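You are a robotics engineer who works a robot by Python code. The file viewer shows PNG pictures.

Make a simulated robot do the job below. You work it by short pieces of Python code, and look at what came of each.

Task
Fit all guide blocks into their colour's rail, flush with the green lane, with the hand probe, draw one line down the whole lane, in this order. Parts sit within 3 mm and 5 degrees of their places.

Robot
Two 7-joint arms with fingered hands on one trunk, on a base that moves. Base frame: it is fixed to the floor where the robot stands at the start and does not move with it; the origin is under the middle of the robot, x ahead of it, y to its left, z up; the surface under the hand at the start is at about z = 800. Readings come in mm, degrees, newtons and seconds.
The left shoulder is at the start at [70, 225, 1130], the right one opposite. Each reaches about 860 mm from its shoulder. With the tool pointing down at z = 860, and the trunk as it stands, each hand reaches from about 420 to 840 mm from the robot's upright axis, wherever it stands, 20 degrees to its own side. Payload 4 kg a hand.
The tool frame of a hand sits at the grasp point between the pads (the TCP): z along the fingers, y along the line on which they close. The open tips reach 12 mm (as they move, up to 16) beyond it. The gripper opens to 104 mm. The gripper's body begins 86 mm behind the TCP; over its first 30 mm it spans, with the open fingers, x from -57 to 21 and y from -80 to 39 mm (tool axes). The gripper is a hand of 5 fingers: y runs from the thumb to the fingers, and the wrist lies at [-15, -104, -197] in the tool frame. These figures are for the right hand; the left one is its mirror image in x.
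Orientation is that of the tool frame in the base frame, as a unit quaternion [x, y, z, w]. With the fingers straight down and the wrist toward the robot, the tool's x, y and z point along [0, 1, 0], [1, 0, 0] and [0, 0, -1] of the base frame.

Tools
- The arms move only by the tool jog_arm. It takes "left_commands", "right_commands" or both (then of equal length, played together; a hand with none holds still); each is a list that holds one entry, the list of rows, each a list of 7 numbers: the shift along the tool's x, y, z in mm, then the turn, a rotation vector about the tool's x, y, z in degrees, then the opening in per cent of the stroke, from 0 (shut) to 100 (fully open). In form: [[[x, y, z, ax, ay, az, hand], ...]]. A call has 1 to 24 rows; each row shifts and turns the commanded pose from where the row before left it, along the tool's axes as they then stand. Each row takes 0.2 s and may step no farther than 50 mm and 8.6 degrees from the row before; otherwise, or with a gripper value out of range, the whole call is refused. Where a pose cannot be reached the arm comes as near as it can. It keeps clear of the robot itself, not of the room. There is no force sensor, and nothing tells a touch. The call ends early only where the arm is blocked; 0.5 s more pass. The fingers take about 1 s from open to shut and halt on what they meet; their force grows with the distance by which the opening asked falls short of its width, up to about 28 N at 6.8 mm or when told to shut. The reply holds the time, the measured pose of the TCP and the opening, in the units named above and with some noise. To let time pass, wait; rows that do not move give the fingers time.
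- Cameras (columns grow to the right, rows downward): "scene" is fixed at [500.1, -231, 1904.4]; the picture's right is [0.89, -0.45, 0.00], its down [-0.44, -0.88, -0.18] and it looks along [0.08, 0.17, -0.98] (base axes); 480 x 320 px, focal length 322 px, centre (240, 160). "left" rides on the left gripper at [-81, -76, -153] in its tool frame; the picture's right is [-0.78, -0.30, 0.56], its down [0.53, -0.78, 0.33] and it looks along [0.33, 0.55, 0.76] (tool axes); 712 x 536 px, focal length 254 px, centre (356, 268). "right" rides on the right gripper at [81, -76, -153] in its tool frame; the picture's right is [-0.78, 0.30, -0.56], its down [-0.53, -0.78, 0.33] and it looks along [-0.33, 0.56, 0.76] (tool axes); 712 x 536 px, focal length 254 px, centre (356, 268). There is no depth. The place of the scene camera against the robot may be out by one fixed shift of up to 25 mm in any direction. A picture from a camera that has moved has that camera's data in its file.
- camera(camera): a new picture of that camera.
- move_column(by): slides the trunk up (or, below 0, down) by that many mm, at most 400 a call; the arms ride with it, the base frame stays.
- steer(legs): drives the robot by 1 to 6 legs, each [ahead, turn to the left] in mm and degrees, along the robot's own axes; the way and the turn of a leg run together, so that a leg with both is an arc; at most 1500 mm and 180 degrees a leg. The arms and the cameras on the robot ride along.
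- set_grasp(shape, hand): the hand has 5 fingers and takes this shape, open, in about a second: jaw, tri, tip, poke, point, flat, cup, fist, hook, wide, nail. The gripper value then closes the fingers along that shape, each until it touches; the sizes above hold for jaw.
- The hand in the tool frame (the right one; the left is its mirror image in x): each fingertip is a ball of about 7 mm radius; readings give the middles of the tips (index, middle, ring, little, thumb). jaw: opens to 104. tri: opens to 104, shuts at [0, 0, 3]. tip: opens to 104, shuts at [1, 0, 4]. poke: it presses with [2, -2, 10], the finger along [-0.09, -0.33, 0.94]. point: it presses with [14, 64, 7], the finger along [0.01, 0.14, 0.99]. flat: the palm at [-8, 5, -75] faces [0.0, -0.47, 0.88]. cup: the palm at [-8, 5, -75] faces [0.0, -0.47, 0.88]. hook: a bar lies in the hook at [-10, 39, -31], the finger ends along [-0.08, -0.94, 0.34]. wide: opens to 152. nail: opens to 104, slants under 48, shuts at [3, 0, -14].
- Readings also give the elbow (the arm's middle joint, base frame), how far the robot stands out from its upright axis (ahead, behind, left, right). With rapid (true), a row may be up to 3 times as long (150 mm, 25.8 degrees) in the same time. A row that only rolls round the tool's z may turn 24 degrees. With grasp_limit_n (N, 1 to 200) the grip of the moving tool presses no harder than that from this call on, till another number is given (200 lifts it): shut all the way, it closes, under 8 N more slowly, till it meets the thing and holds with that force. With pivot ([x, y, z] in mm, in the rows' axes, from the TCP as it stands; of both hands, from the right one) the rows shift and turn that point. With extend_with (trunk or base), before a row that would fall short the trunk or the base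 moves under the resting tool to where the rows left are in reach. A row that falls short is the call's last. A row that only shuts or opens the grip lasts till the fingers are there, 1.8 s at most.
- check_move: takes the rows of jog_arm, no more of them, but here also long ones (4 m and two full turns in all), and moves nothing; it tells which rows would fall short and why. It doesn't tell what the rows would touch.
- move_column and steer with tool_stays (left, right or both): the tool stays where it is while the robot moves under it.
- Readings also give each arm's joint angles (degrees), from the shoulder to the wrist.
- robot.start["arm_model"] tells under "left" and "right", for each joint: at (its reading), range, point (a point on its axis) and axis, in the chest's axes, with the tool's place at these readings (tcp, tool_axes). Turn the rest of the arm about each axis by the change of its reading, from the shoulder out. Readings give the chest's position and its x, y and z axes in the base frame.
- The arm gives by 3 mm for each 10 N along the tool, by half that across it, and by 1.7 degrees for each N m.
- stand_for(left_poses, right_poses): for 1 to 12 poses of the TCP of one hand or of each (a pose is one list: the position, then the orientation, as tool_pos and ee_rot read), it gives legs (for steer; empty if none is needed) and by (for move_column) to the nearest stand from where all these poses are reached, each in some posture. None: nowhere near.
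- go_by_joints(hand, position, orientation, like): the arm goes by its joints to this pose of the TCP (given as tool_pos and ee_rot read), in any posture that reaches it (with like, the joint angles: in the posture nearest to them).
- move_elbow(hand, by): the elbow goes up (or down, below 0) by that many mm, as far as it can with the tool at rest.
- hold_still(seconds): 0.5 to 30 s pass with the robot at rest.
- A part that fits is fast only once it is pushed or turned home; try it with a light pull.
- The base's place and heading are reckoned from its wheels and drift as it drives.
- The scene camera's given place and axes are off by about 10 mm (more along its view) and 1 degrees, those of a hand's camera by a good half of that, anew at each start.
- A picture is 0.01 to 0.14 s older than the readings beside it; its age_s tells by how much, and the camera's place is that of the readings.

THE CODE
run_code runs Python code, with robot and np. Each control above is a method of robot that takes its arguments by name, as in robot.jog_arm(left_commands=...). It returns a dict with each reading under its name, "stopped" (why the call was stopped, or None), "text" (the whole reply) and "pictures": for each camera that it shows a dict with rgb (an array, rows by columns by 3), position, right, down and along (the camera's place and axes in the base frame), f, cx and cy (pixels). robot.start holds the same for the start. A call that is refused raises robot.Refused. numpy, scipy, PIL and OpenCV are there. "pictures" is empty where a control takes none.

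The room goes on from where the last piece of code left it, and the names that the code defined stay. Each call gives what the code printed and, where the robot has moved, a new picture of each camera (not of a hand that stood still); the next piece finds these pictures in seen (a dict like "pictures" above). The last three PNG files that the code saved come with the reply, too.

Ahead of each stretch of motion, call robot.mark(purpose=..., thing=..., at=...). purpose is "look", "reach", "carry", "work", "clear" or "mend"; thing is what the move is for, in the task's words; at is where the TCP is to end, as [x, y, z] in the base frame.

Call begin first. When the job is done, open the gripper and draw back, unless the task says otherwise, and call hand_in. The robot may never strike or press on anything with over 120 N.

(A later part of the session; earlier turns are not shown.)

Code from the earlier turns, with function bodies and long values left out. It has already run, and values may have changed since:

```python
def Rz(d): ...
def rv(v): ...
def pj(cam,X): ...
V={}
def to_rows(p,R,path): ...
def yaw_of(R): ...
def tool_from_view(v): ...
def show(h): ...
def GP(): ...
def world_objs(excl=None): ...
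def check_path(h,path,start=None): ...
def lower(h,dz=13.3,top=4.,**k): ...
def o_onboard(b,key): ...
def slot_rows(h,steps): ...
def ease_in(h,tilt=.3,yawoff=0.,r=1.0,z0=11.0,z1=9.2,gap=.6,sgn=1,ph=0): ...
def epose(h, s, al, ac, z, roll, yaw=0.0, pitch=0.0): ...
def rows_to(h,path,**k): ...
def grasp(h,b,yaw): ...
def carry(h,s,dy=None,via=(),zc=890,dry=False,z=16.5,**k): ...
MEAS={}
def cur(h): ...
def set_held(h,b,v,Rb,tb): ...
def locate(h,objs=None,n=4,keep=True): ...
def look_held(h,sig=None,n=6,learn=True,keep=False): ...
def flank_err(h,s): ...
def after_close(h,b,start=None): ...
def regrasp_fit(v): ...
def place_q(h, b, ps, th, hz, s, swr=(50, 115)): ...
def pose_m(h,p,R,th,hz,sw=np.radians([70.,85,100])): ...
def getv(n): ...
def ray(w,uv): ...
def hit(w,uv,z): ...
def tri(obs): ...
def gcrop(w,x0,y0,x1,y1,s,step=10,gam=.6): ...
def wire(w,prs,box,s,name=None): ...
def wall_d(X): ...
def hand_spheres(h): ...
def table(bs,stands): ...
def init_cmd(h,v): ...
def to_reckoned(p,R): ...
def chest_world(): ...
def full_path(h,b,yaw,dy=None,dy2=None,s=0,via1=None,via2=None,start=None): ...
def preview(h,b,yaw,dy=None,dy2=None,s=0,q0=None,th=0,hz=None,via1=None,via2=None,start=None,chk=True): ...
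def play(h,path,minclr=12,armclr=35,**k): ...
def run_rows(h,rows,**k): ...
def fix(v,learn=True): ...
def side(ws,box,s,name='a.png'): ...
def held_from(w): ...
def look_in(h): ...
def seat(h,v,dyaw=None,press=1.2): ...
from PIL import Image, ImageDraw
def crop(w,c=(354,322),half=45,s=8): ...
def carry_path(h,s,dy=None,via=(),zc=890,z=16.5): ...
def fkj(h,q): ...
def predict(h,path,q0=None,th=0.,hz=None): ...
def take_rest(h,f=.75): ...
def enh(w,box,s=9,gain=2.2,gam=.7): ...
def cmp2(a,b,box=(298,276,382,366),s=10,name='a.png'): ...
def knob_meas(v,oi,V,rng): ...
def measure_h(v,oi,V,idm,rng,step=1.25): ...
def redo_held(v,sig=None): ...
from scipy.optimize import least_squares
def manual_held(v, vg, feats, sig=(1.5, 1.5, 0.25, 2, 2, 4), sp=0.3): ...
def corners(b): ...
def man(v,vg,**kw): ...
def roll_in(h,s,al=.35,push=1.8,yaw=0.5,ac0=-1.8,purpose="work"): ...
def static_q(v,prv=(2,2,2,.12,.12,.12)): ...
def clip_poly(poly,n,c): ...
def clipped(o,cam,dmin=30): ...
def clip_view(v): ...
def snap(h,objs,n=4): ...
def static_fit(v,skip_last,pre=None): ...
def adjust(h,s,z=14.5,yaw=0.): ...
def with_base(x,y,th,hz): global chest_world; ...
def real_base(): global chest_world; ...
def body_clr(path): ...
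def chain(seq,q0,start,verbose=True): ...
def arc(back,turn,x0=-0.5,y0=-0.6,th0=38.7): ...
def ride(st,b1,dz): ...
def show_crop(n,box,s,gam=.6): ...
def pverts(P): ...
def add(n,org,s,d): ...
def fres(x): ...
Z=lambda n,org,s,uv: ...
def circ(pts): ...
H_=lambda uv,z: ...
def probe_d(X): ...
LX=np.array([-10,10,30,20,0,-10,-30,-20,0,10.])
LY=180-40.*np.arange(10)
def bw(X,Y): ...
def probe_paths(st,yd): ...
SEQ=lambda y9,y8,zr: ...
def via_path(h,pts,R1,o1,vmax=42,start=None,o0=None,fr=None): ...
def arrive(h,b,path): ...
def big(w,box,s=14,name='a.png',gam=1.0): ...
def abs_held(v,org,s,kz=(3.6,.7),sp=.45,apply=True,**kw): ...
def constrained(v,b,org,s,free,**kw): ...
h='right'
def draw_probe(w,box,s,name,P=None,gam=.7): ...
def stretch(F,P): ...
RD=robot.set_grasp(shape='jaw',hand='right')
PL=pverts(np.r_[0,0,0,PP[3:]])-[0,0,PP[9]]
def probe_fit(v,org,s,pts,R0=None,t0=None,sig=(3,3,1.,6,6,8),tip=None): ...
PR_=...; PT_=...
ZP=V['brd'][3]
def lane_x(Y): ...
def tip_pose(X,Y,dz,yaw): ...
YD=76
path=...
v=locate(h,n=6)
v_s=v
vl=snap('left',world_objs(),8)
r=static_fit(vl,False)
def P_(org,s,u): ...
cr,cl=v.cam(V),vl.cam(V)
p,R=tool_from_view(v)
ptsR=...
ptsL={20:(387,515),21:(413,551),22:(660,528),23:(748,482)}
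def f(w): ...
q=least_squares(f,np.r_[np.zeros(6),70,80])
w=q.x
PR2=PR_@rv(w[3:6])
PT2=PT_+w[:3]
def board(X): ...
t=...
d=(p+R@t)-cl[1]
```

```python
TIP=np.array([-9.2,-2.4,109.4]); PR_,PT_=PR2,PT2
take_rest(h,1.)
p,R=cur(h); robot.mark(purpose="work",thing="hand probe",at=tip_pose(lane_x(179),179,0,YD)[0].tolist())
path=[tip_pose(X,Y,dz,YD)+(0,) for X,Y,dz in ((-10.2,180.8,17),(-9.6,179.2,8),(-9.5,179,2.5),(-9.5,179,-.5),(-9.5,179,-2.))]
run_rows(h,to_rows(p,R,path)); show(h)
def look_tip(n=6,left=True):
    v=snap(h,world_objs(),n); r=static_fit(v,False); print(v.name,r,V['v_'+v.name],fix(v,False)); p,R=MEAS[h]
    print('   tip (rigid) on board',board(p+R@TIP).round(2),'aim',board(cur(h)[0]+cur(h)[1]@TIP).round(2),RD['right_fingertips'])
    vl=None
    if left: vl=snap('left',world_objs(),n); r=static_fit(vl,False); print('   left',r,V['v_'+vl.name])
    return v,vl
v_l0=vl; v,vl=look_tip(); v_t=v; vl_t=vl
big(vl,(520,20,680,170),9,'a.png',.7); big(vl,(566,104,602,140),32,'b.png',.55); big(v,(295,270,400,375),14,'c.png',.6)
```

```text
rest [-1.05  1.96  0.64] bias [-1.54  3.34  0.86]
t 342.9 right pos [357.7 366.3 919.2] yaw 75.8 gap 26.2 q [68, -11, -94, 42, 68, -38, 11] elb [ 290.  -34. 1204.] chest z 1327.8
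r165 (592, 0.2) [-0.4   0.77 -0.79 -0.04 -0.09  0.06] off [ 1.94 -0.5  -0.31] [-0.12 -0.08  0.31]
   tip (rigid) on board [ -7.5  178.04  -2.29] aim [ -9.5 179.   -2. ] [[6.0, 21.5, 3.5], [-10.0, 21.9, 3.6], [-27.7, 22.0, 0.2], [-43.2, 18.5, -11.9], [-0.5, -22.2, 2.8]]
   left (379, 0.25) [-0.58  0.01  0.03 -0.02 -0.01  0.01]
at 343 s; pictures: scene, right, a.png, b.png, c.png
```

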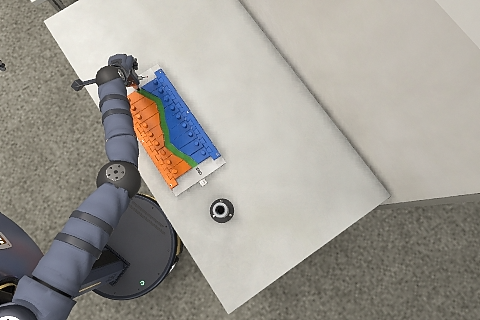

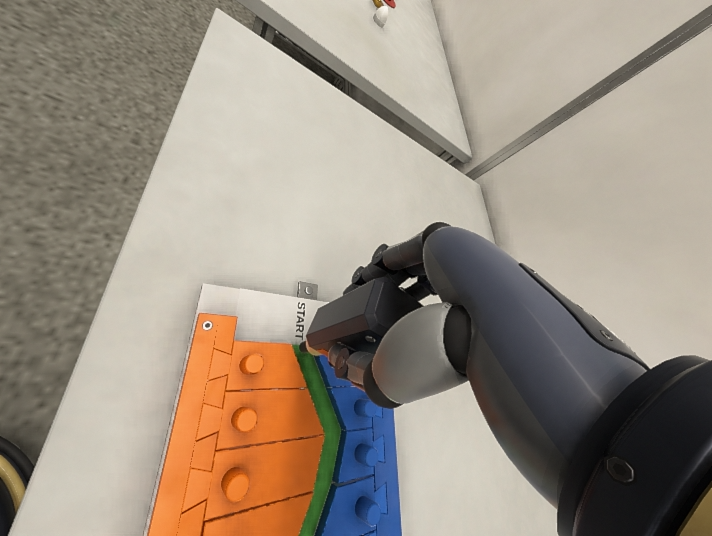

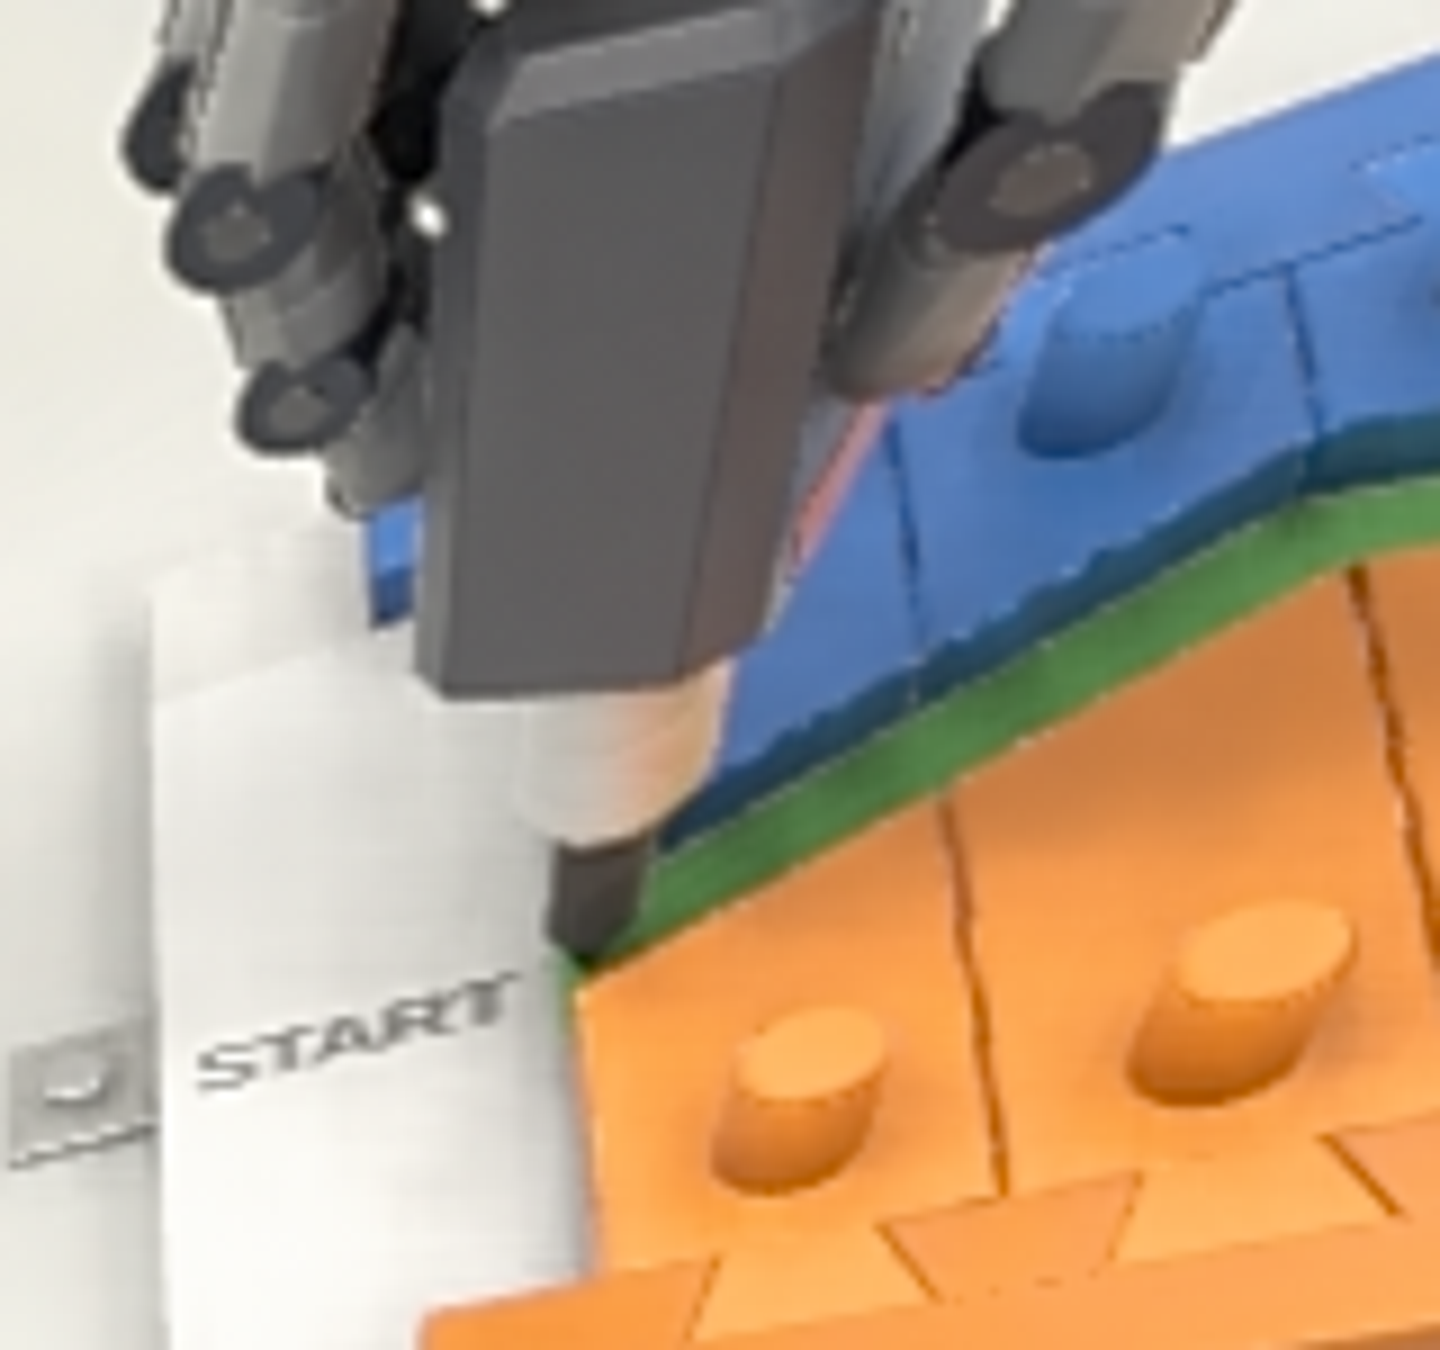

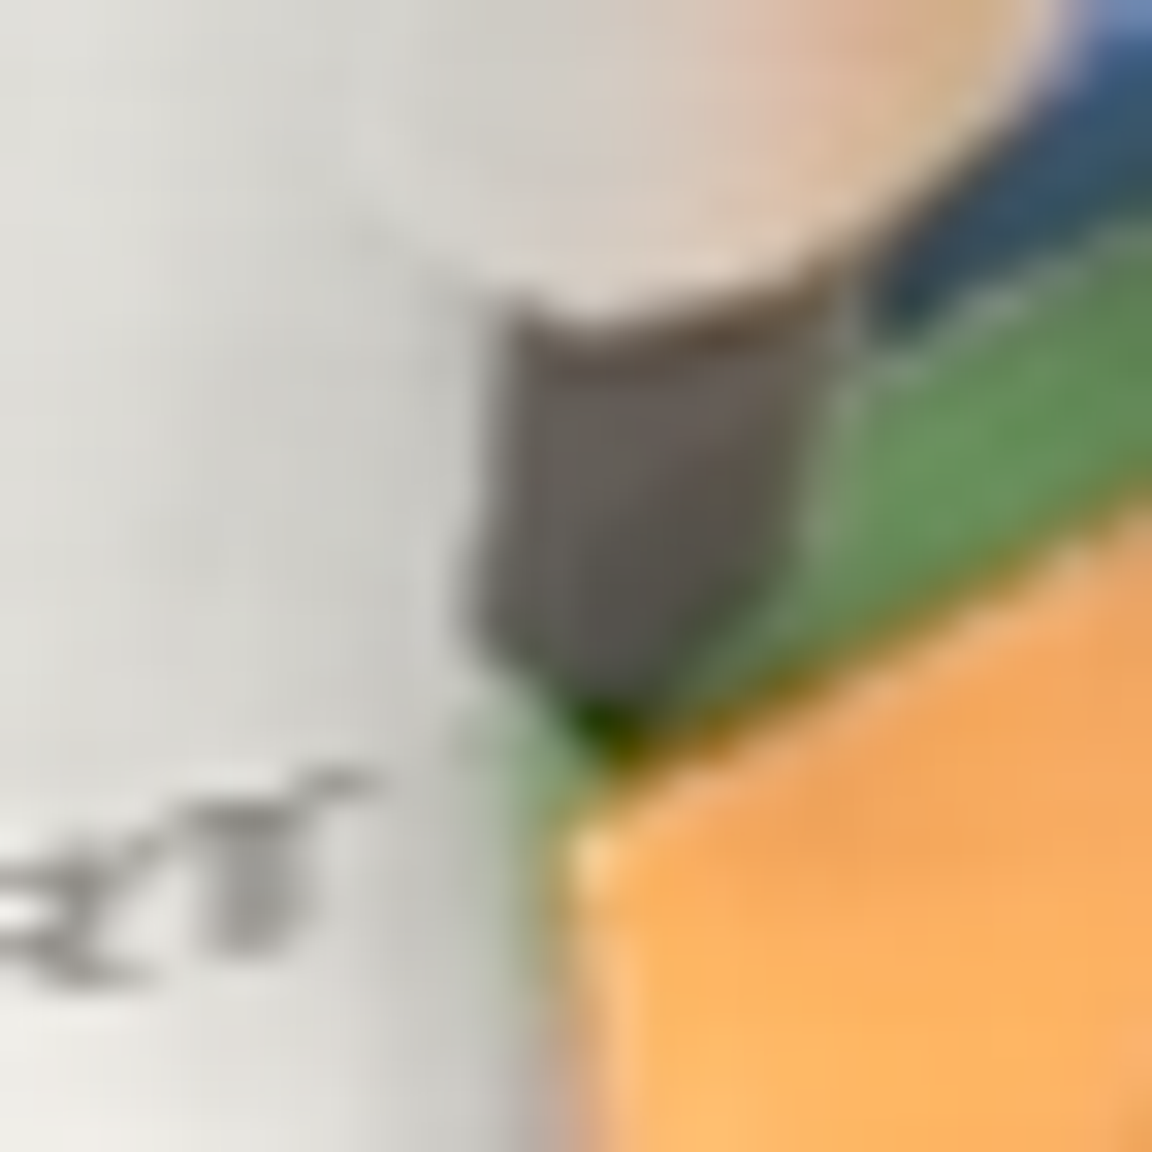

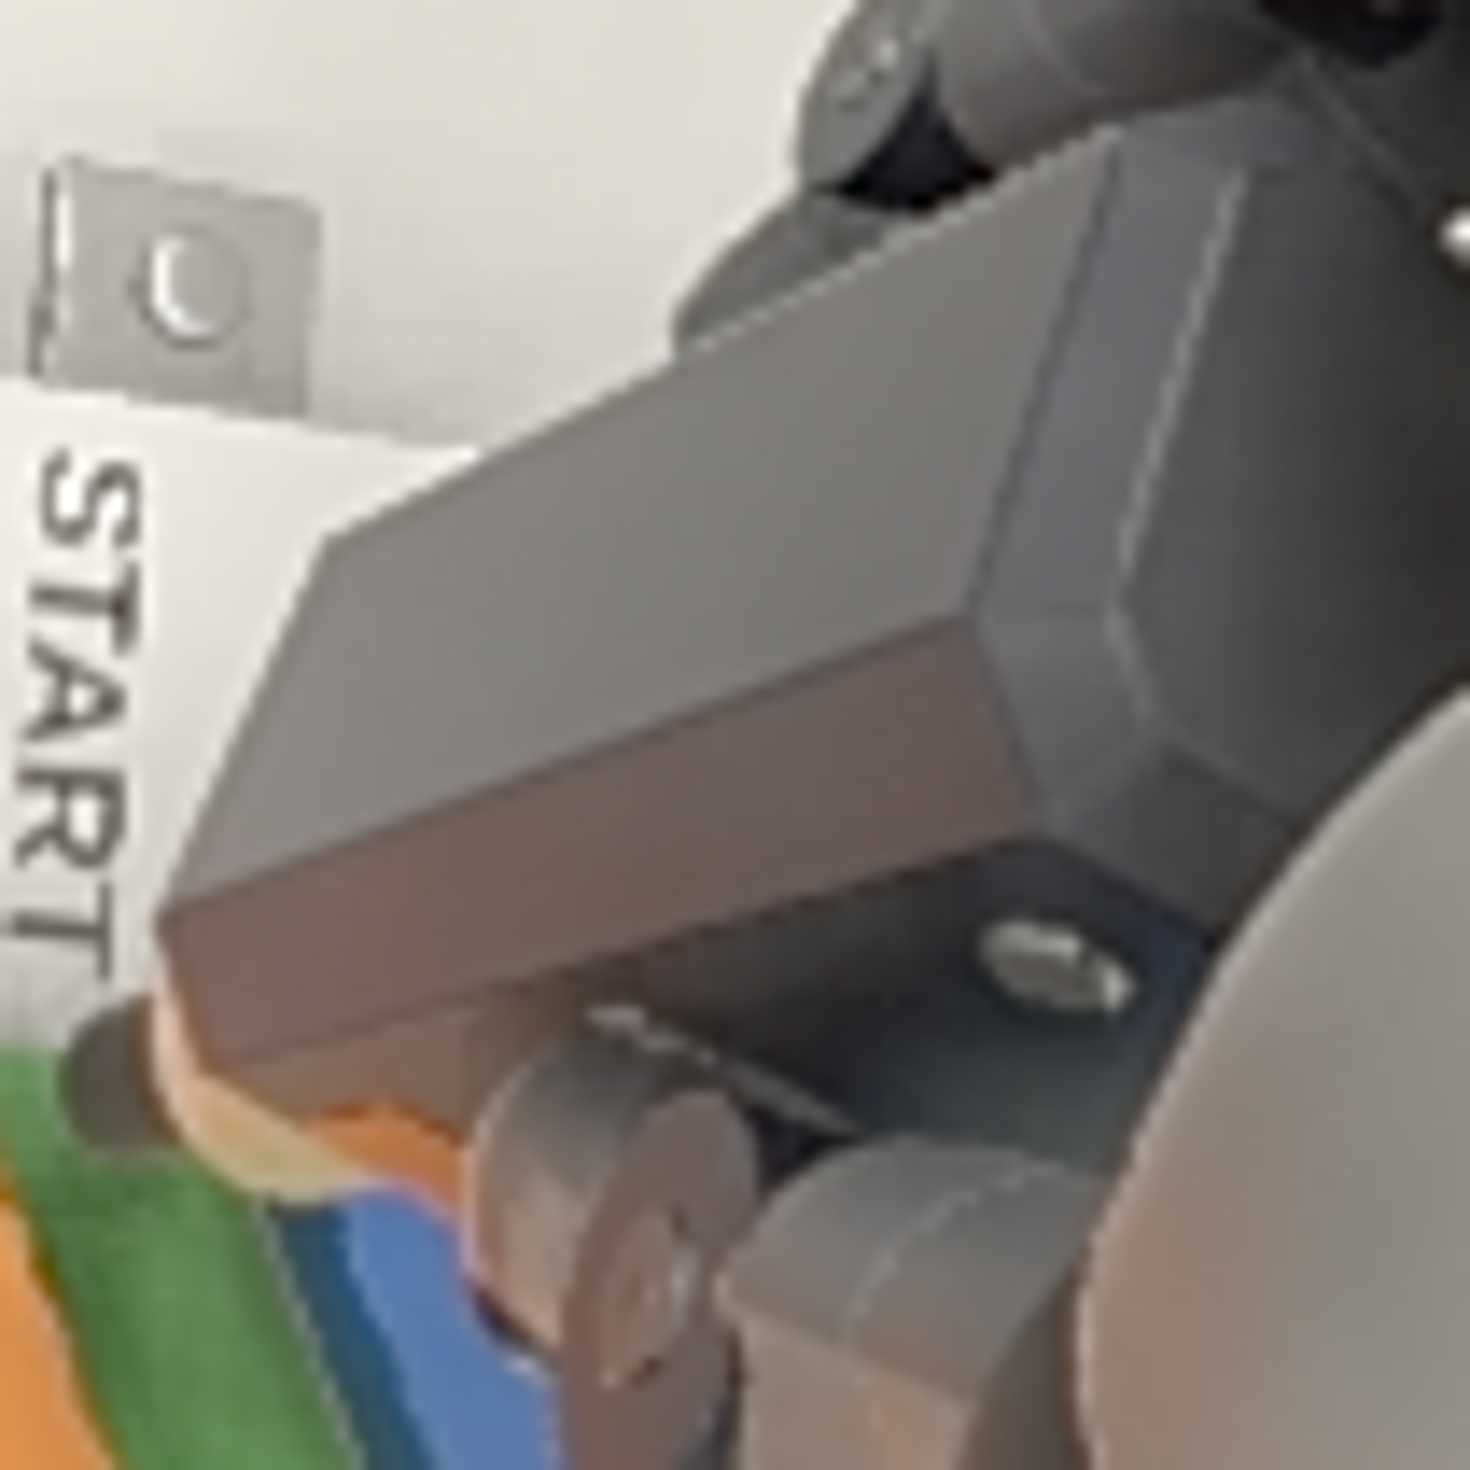

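```python
def joint_fit(v,vl,ptsR,nibR,ptsL,orgL,sL,nibL,tipL):
    cr=v.cam(V); cl=vl.cam(V); p,R=tool_from_view(v)
    def f(w):
        Rb=R@PR_@rv(w[3:6]); tb=p+R@(PT_+w[:3]); W=lambda X:np.atleast_2d(X)@Rb.T+tb
        r=[(pj(cr,W(PL[list(ptsR)]))-P_((295,270),14,list(ptsR.values())))/.35,(pj(cl,W(PL[list(ptsL)]))-P_(orgL,sL,list(ptsL.values())))/.5,
           (pj(cr,W([0,0,-w[6]]))-nibR)/.35,(pj(cl,W([0,0,-w[6]]))-nibL)/.5,(pj(cl,W([0,0,-w[7]]))-tipL)/.5]
        return np.r_[np.concatenate([a.ravel() for a in r]),w[:6]/np.array([2,2,1,3,3,4])]
    q=least_squares(f,np.r_[np.zeros(6),70,80]); w=q.x; print(w.round(2),np.sqrt(np.diag(np.linalg.inv(q.jac.T@q.jac))).round(2)); print(q.fun.round(1))
    R2=PR_@rv(w[3:6]); T2=PT_+w[:3]
    for L in (w[6],w[7]): t=T2+R2@[0,0,-L]; print(L.round(1),t.round(2),board(p+R@t).round(2))
    return R2,T2
R2,T2=joint_fit(v,vl,{5:(1122,128),6:(975,605),7:(1042,832),13:(1245,178),14:(1115,608),15:(1160,747),21:(326,540),22:(160,915),23:(212,1074)},np.array([304.8,347.3]),
  {20:(416,668),21:(440,698),22:(676,686),23:(760,640)},(520,20),9,P_((566,104),32,(629,607)),P_((566,104),32,(615,772)))
# barrel's lower edge (lowest point of its outline) in both left pictures
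for w_,Rt,Tt,pp,u in ((v_l0,PR_,PT_,tool_from_view(v_s),P_((568,92),32,(450,280))),(vl,R2,T2,tool_from_view(v),P_((566,104),32,(600,338)))):
    a=np.radians(np.arange(0,360,3)); 
    for L in (38,40,42,44,46):
        X=np.c_[11.5*np.cos(a),11.5*np.sin(a),np.full(len(a),-L)]; U=pj(w_.cam(V),pp[0]+(Tt+X@Rt.T)@pp[1].T); print(L,(U[:,1].max()-u[1]).round(2),end='; ')
    print()
```

```text
[ 0.03 -0.41 -0.48 -0.39  0.36  0.34 67.14 77.45] [0.21 0.18 0.36 0.13 0.12 0.32 0.79 1.01]
[-0.4  0.9 -1.9  2.2 -0.2 -1.  -0.5  1.5  1.  -0.1  1.2 -2.7  0.9 -0.1  0.4  0.1 -0.6 -1.1 -0.9 -0.2  1.3  0.6  0.3 -0.9  0.1 -0.9 -1.3 -0.3  0.2 -1.2 -0.5 -0.1  0.  -0.2 -0.5 -0.1  0.1  0.1]
67.1 [-9.64 -3.09 98.67] [ -7.36 177.26   8.45]
77.5 [ -9.7   -3.29 108.98] [ -7.37 177.02  -1.86]
38 -2.43; 40 -1.03; 42 0.36; 44 1.74; 46 3.1; 
38 -2.06; 40 -0.81; 42 0.43; 44 1.66; 46 2.87;
at 343 s; pictures: none, as the robot has not moved
```

```python
p,R=cur(h); run_rows(h,to_rows(p,R,[(p+[-.4,.3,-1.3],R,0),(p+[-.8,.6,-2.5],R,0)])); show(h)
v,vl=look_tip(); v_t2=v; vl_t2=vl
big(vl,(520,20,680,170),9,'a.png',.7); big(vl,(566,104,602,140),32,'b.png',.55); big(v,(295,270,400,375),14,'c.png',.6)
```

```text
t 343.6 right pos [356.7 366.  917.1] yaw 75.7 gap 26.2 q [68, -11, -94, 42, 68, -37, 11] elb [ 286.  -33. 1206.] chest z 1327.8
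r167 (594, 0.2) [-0.69  1.78 -1.   -0.04 -0.13  0.06] off [ 1.27 -0.52 -0.27] [-0.16 -0.16  0.29]
   tip (rigid) on board [ -8.73 178.71  -4.73] aim [-10.21 179.71  -4.5 ] [[6.0, 21.5, 3.5], [-10.0, 21.9, 3.6], [-27.7, 22.0, 0.2], [-43.2, 18.5, -11.9], [-0.5, -22.2, 2.8]]
   left (379, 0.24) [-0.57 -0.02  0.07 -0.02 -0.01  0.01]
at 344 s; pictures: scene, a.png, b.png, c.png
```

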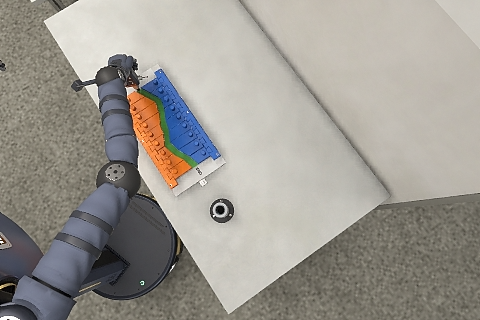

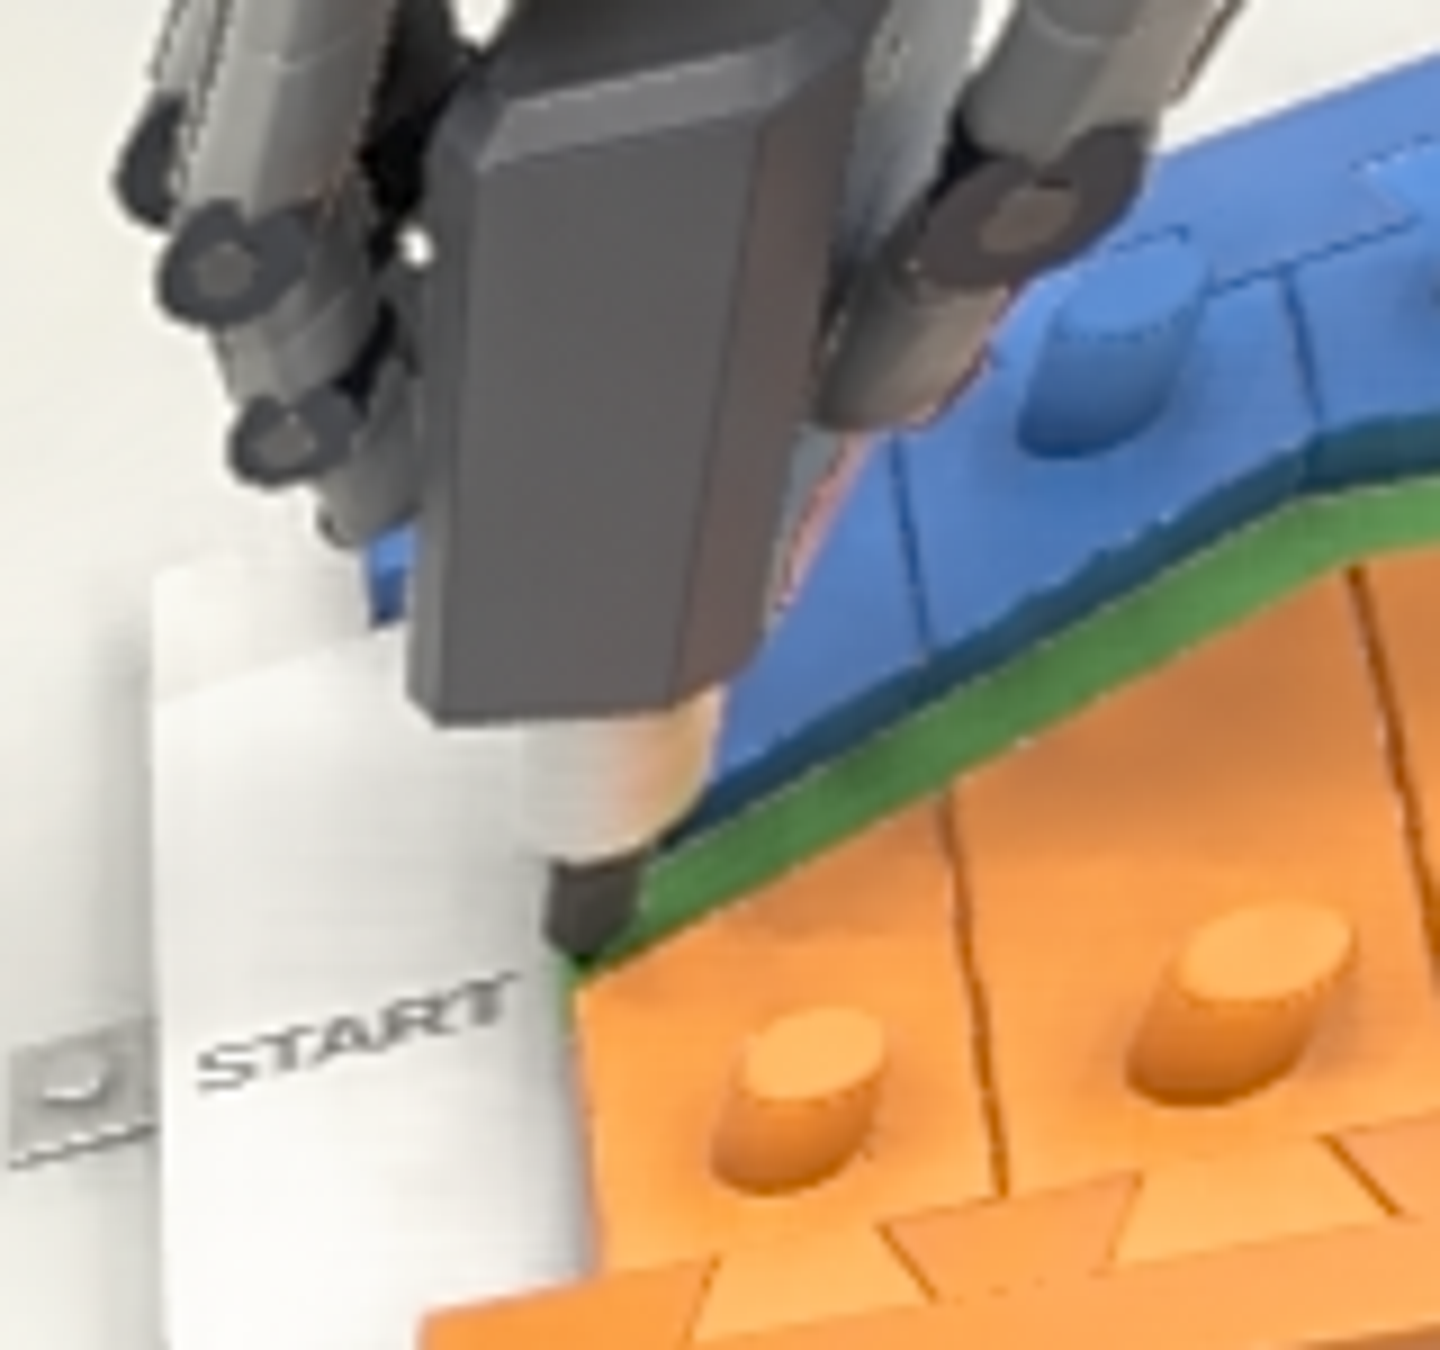

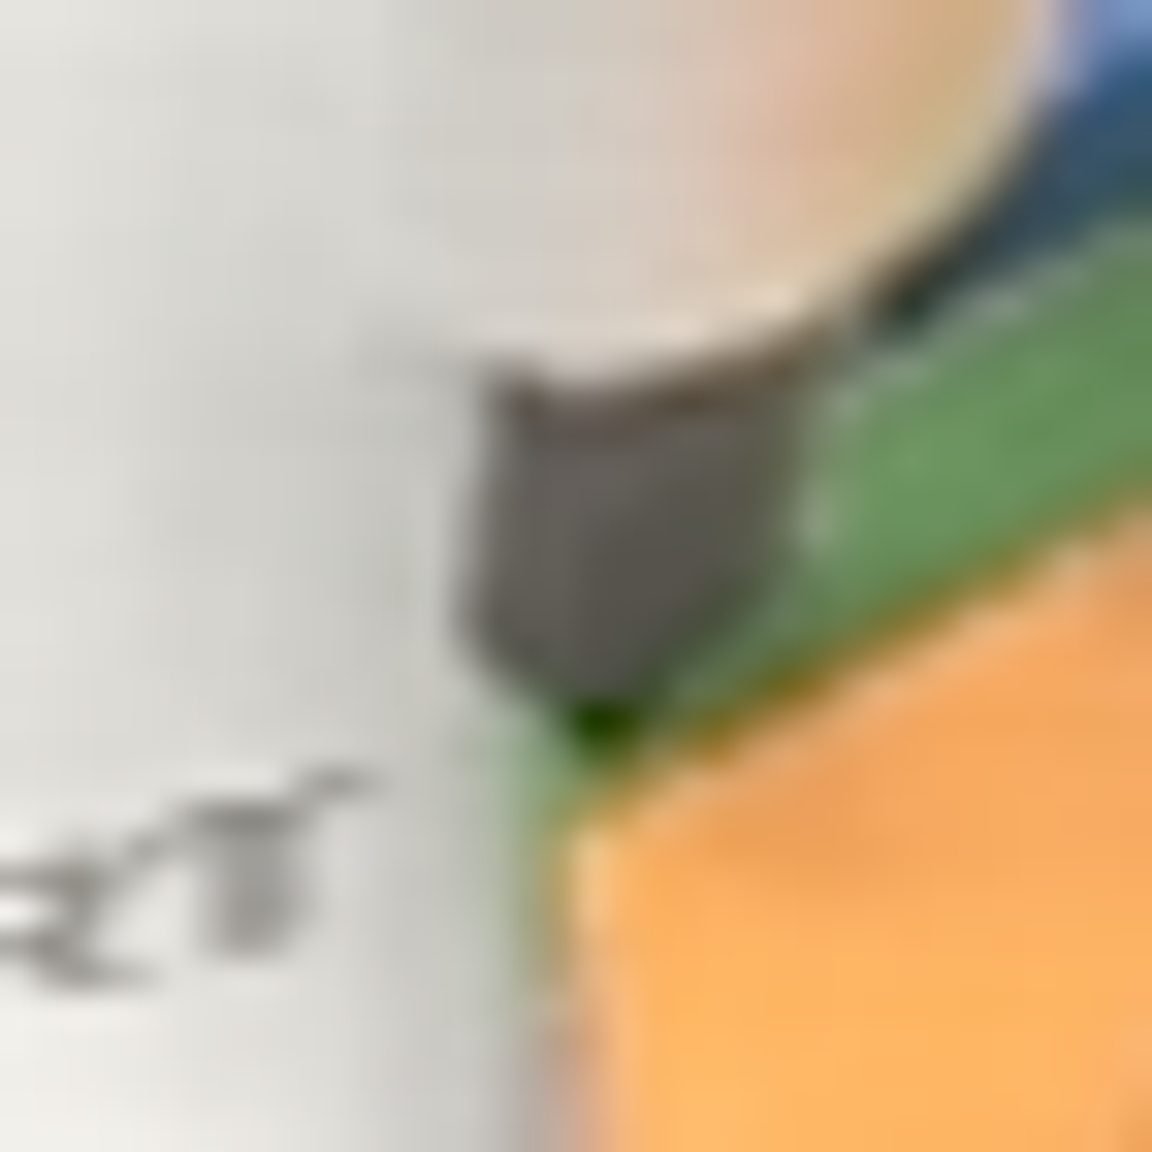

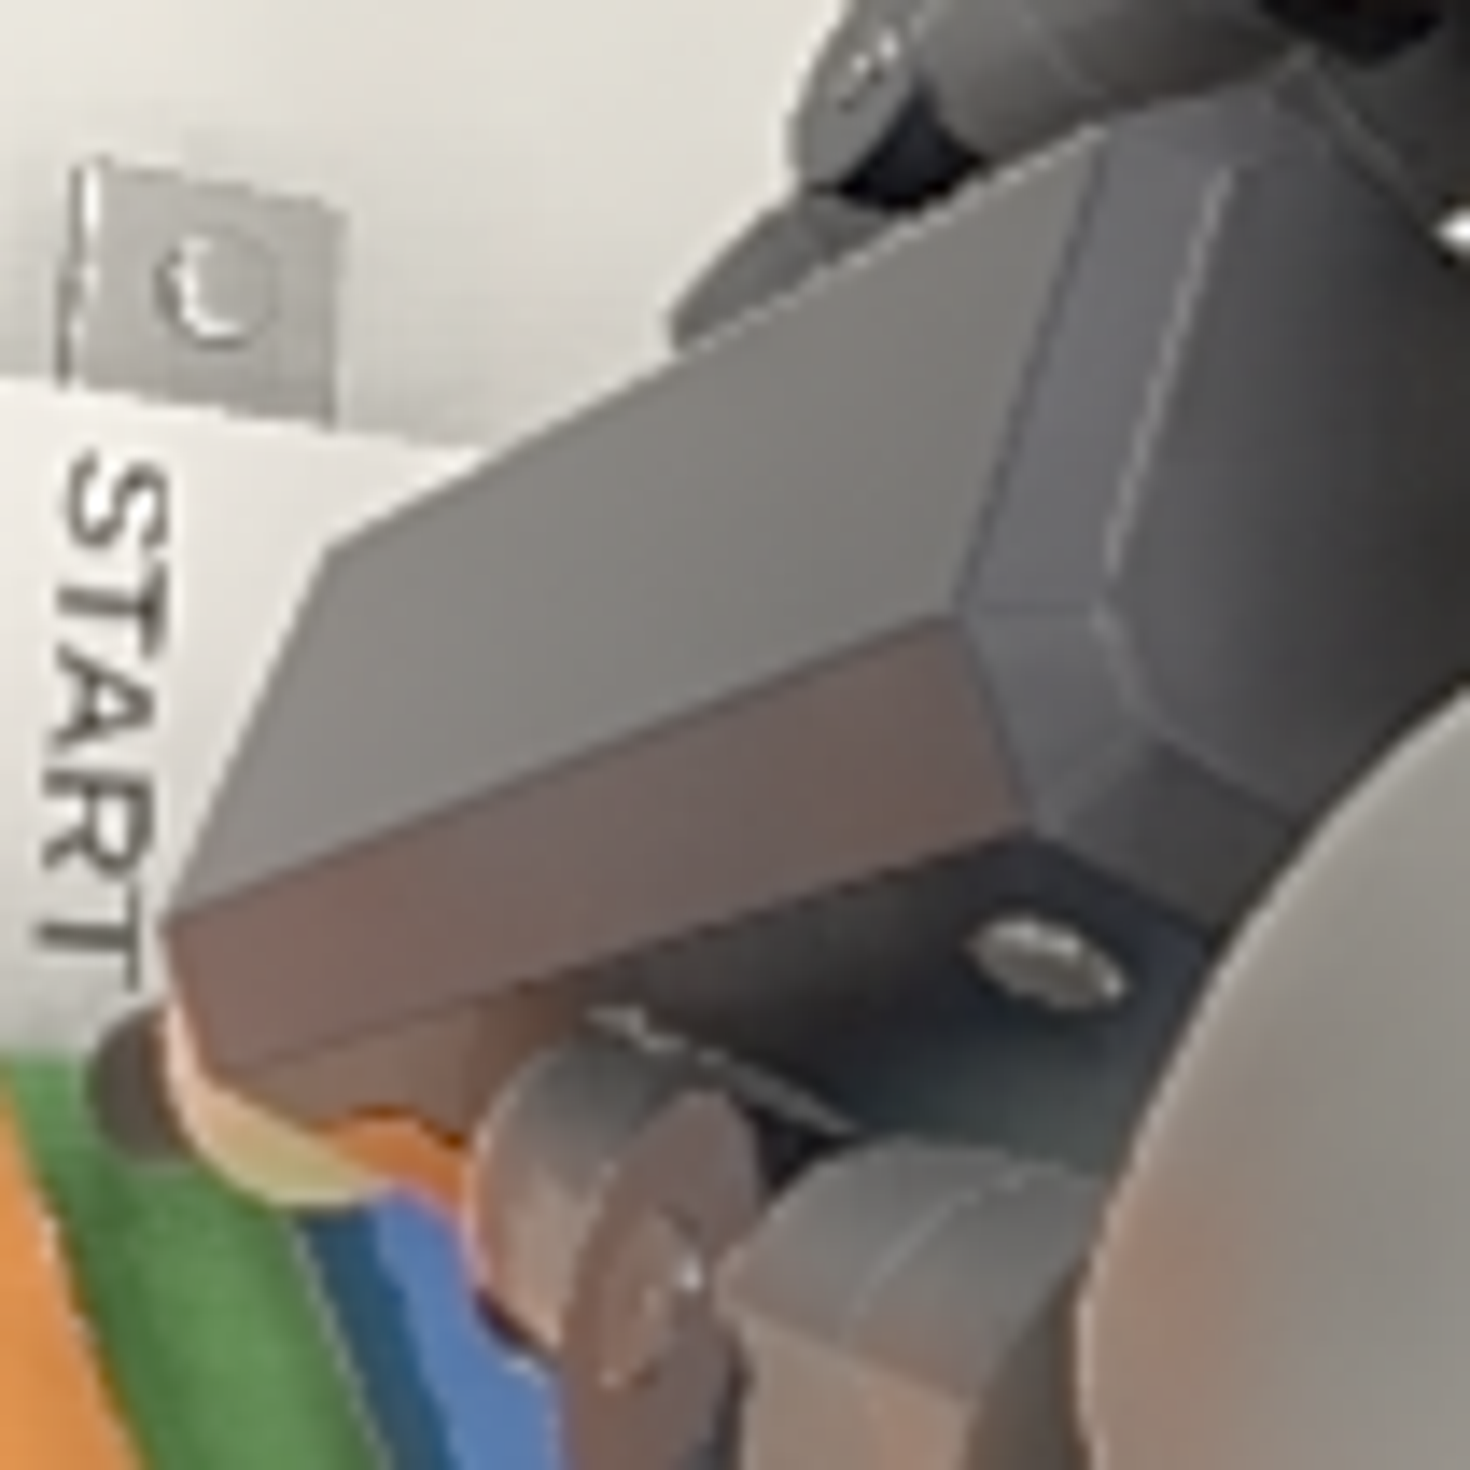

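```python
take_rest(h,1.)
Yd=np.linspace(200,-200,1601); Xc=np.interp(-Yd,-np.r_[200,LY,-200.],np.r_[-20,LX,15.])
from scipy.ndimage import gaussian_filter1d
Xs=gaussian_filter1d(Xc,12,mode='nearest'); Sd=np.r_[0,np.cumsum(np.hypot(np.diff(Xs),np.diff(Yd)))]
def line_rows(Y0,Y1,dz,step=9.,yaw0=None,yaw1=None):
    yaw0=yaw_of(cur(h)[1]) if yaw0 is None else yaw0; yaw1=yaw0 if yaw1 is None else yaw1
    s0,s1=np.interp([-Y0,-Y1],-Yd,Sd); n=int(np.ceil((s1-s0)/step+1)); w=np.ones(n); w[0]=w[-1]=.5; u=np.cumsum(w)/w.sum(); ss=s0+u*(s1-s0)
    b0=board(cur(h)[0]+cur(h)[1]@TIP); e0=np.array([b0[0]-np.interp(s0,Sd,Xs),b0[2]-dz]); out=[]
    for i,s in enumerate(ss):
        k=max(0,1-(i+1)/3); out.append(tip_pose(np.interp(s,Sd,Xs)+k*e0[0],np.interp(s,Sd,Yd),dz+k*e0[1],yaw0+(yaw1-yaw0)*u[i])+(0,))
    return out
def draw_to(Y1,dz,**k):
    p,R=cur(h); Y0=board(p+R@TIP)[1]; path=line_rows(Y0,Y1,dz,**k); t=check_path(h,path)
    if 'every row' not in t or len(path)>24: raise Exception('%s %d'%(t,len(path)))
    robot.mark(purpose="work",thing="line down the lane",at=tip_pose(lane_x(-179),-179,dz,YD)[0].tolist())
    run_rows(h,to_rows(p,R,path)); show(h)
draw_to(132,-5.,step=8); v,vl=look_tip(); v_d1=v; vl_d1=vl
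big(vl,(550,50,680,150),11,'a.png',.7); big(v,(260,270,400,390),11,'b.png',.6)
```

```text
rest [ 1.27 -0.52 -0.27] bias [-0.27  2.83  0.59]
t 345.5 right pos [386.3 321.5 916.4] yaw 75.9 gap 26.3 q [68, -1, -95, 52, 68, -37, 12] elb [ 323.  -75. 1205.] chest z 1329.1
r169 (682, 0.2) [-1.35  2.11 -0.99 -0.08 -0.16  0.04] off [-0.04 -1.13 -0.61] [ 0.14 -0.02  0.31]
   tip (rigid) on board [ 13.9  131.19  -5.62] aim [ 14. 132.  -5.] [[6.9, 21.6, 3.8], [-10.0, 21.9, 3.6], [-27.7, 22.0, 0.2], [-43.2, 18.5, -11.9], [-0.5, -22.2, 2.8]]
   left (400, 0.25) [-0.79 -0.16  0.31  0.03 -0.02  0.02]
at 346 s; pictures: scene, right, a.png, b.png
```

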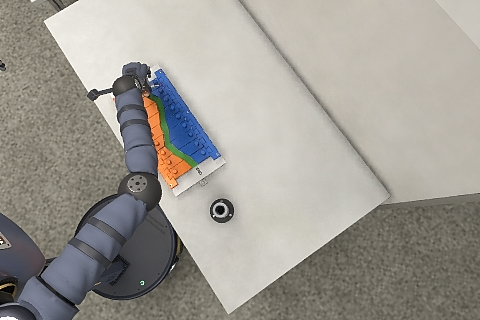

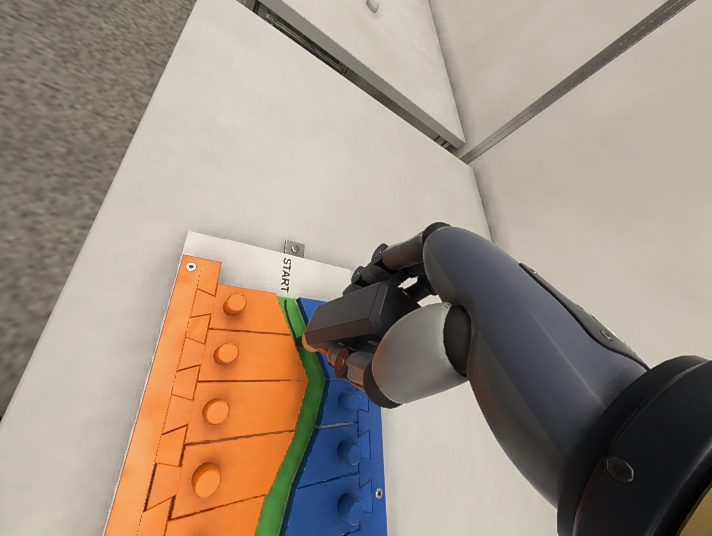

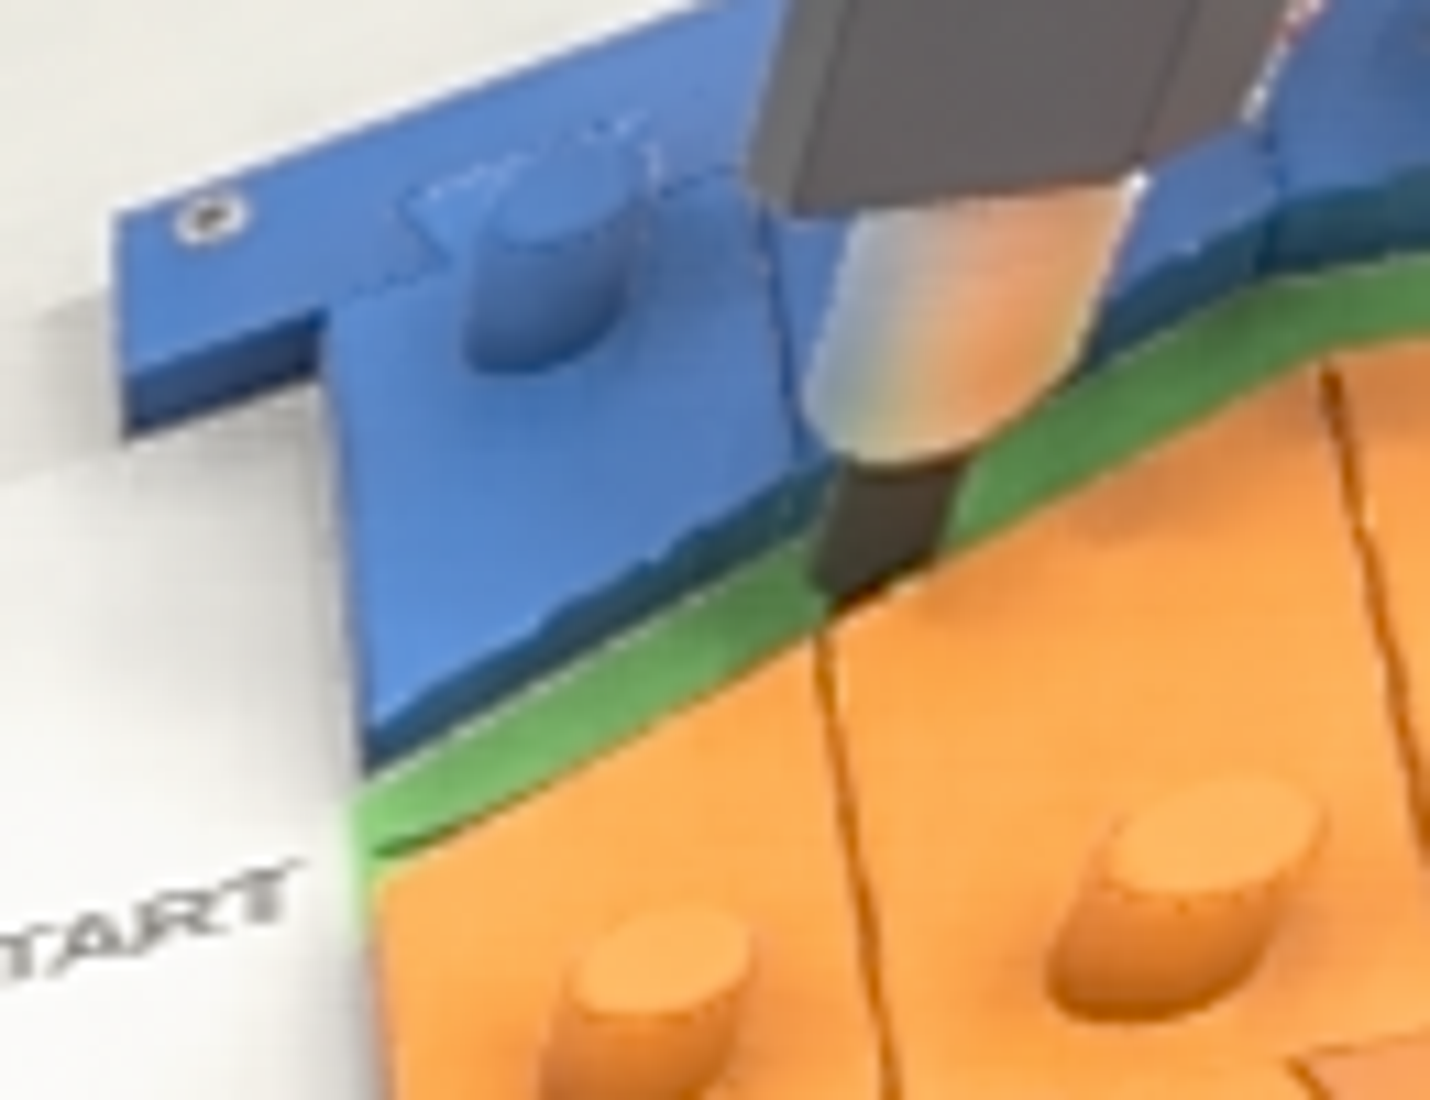

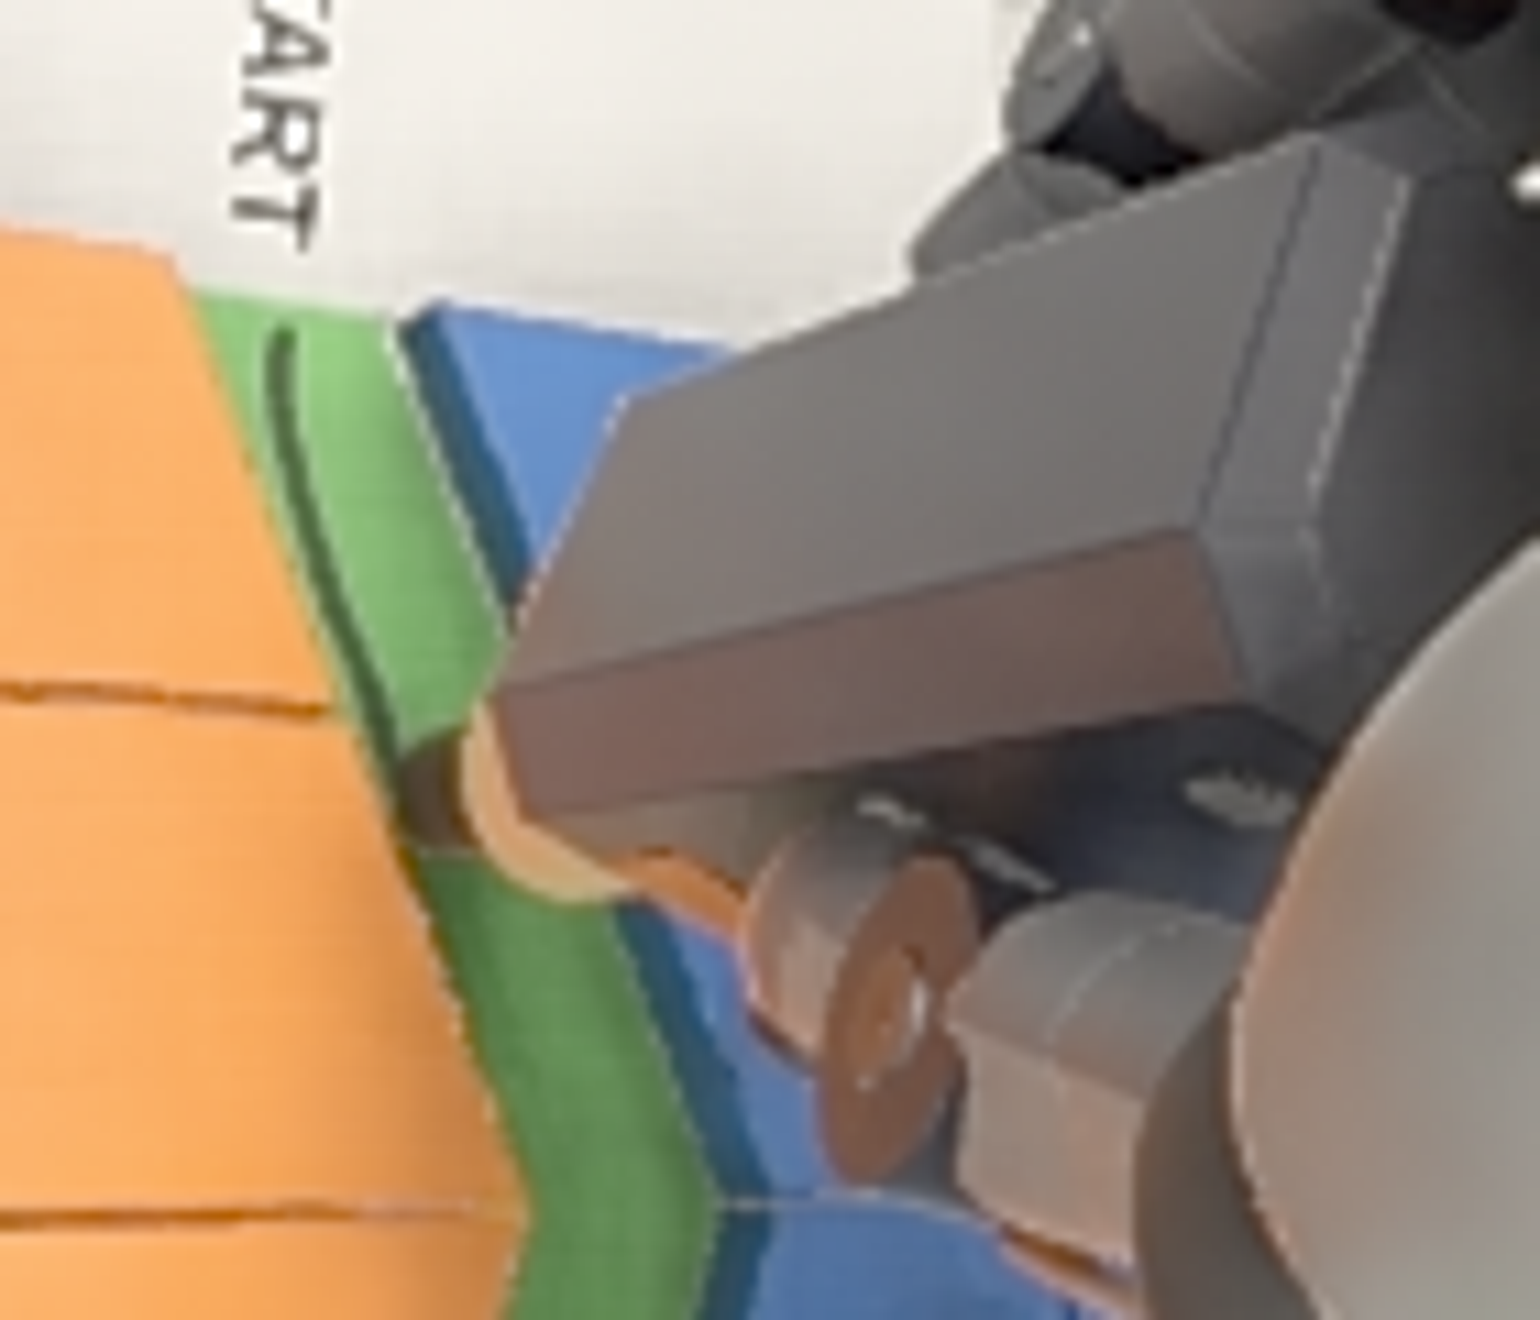

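```python
import cv2
def rectify(w,X0,X1,Y0,Y1,s=8,z=0.,name='a.png',lines=True):
    xs=X0+(np.arange(int((X1-X0)*s))+.5)/s; ys=Y1-(np.arange(int((Y1-Y0)*s))+.5)/s; XX,YY=np.meshgrid(xs,ys)
    W=np.c_[XX.ravel(),YY.ravel(),np.zeros(XX.size)]@Rz(V['brd'][2]).T+np.r_[V['brd'][:2],ZP+z]; U=pj(w.cam(V),W)-.5
    im=cv2.remap(w.img.astype(np.float32),U[:,0].reshape(XX.shape).astype(np.float32),U[:,1].reshape(XX.shape).astype(np.float32),cv2.INTER_CUBIC)
    I=Image.fromarray((np.clip(im/255,0,1)**.7*255).astype(np.uint8))
    if lines:
        d=ImageDraw.Draw(I)
        for off,col in ((0,(255,255,255)),(-12,(255,255,0)),(12,(255,255,0))):
            for Y in np.arange(180,-180.1,-4): x=(lane_x(Y)+off-X0)*s; y=(Y1-Y)*s; d.ellipse([x-1.5,y-1.5,x+1.5,y+1.5],fill=col)
    if name: I.save(name)
    return I,im,xs,ys
rectify(v,-35,55,90,195,10); big(v,(290,270,395,375),14,'c.png',.6)
```

```text
at 346 s; pictures: a.png, c.png
```

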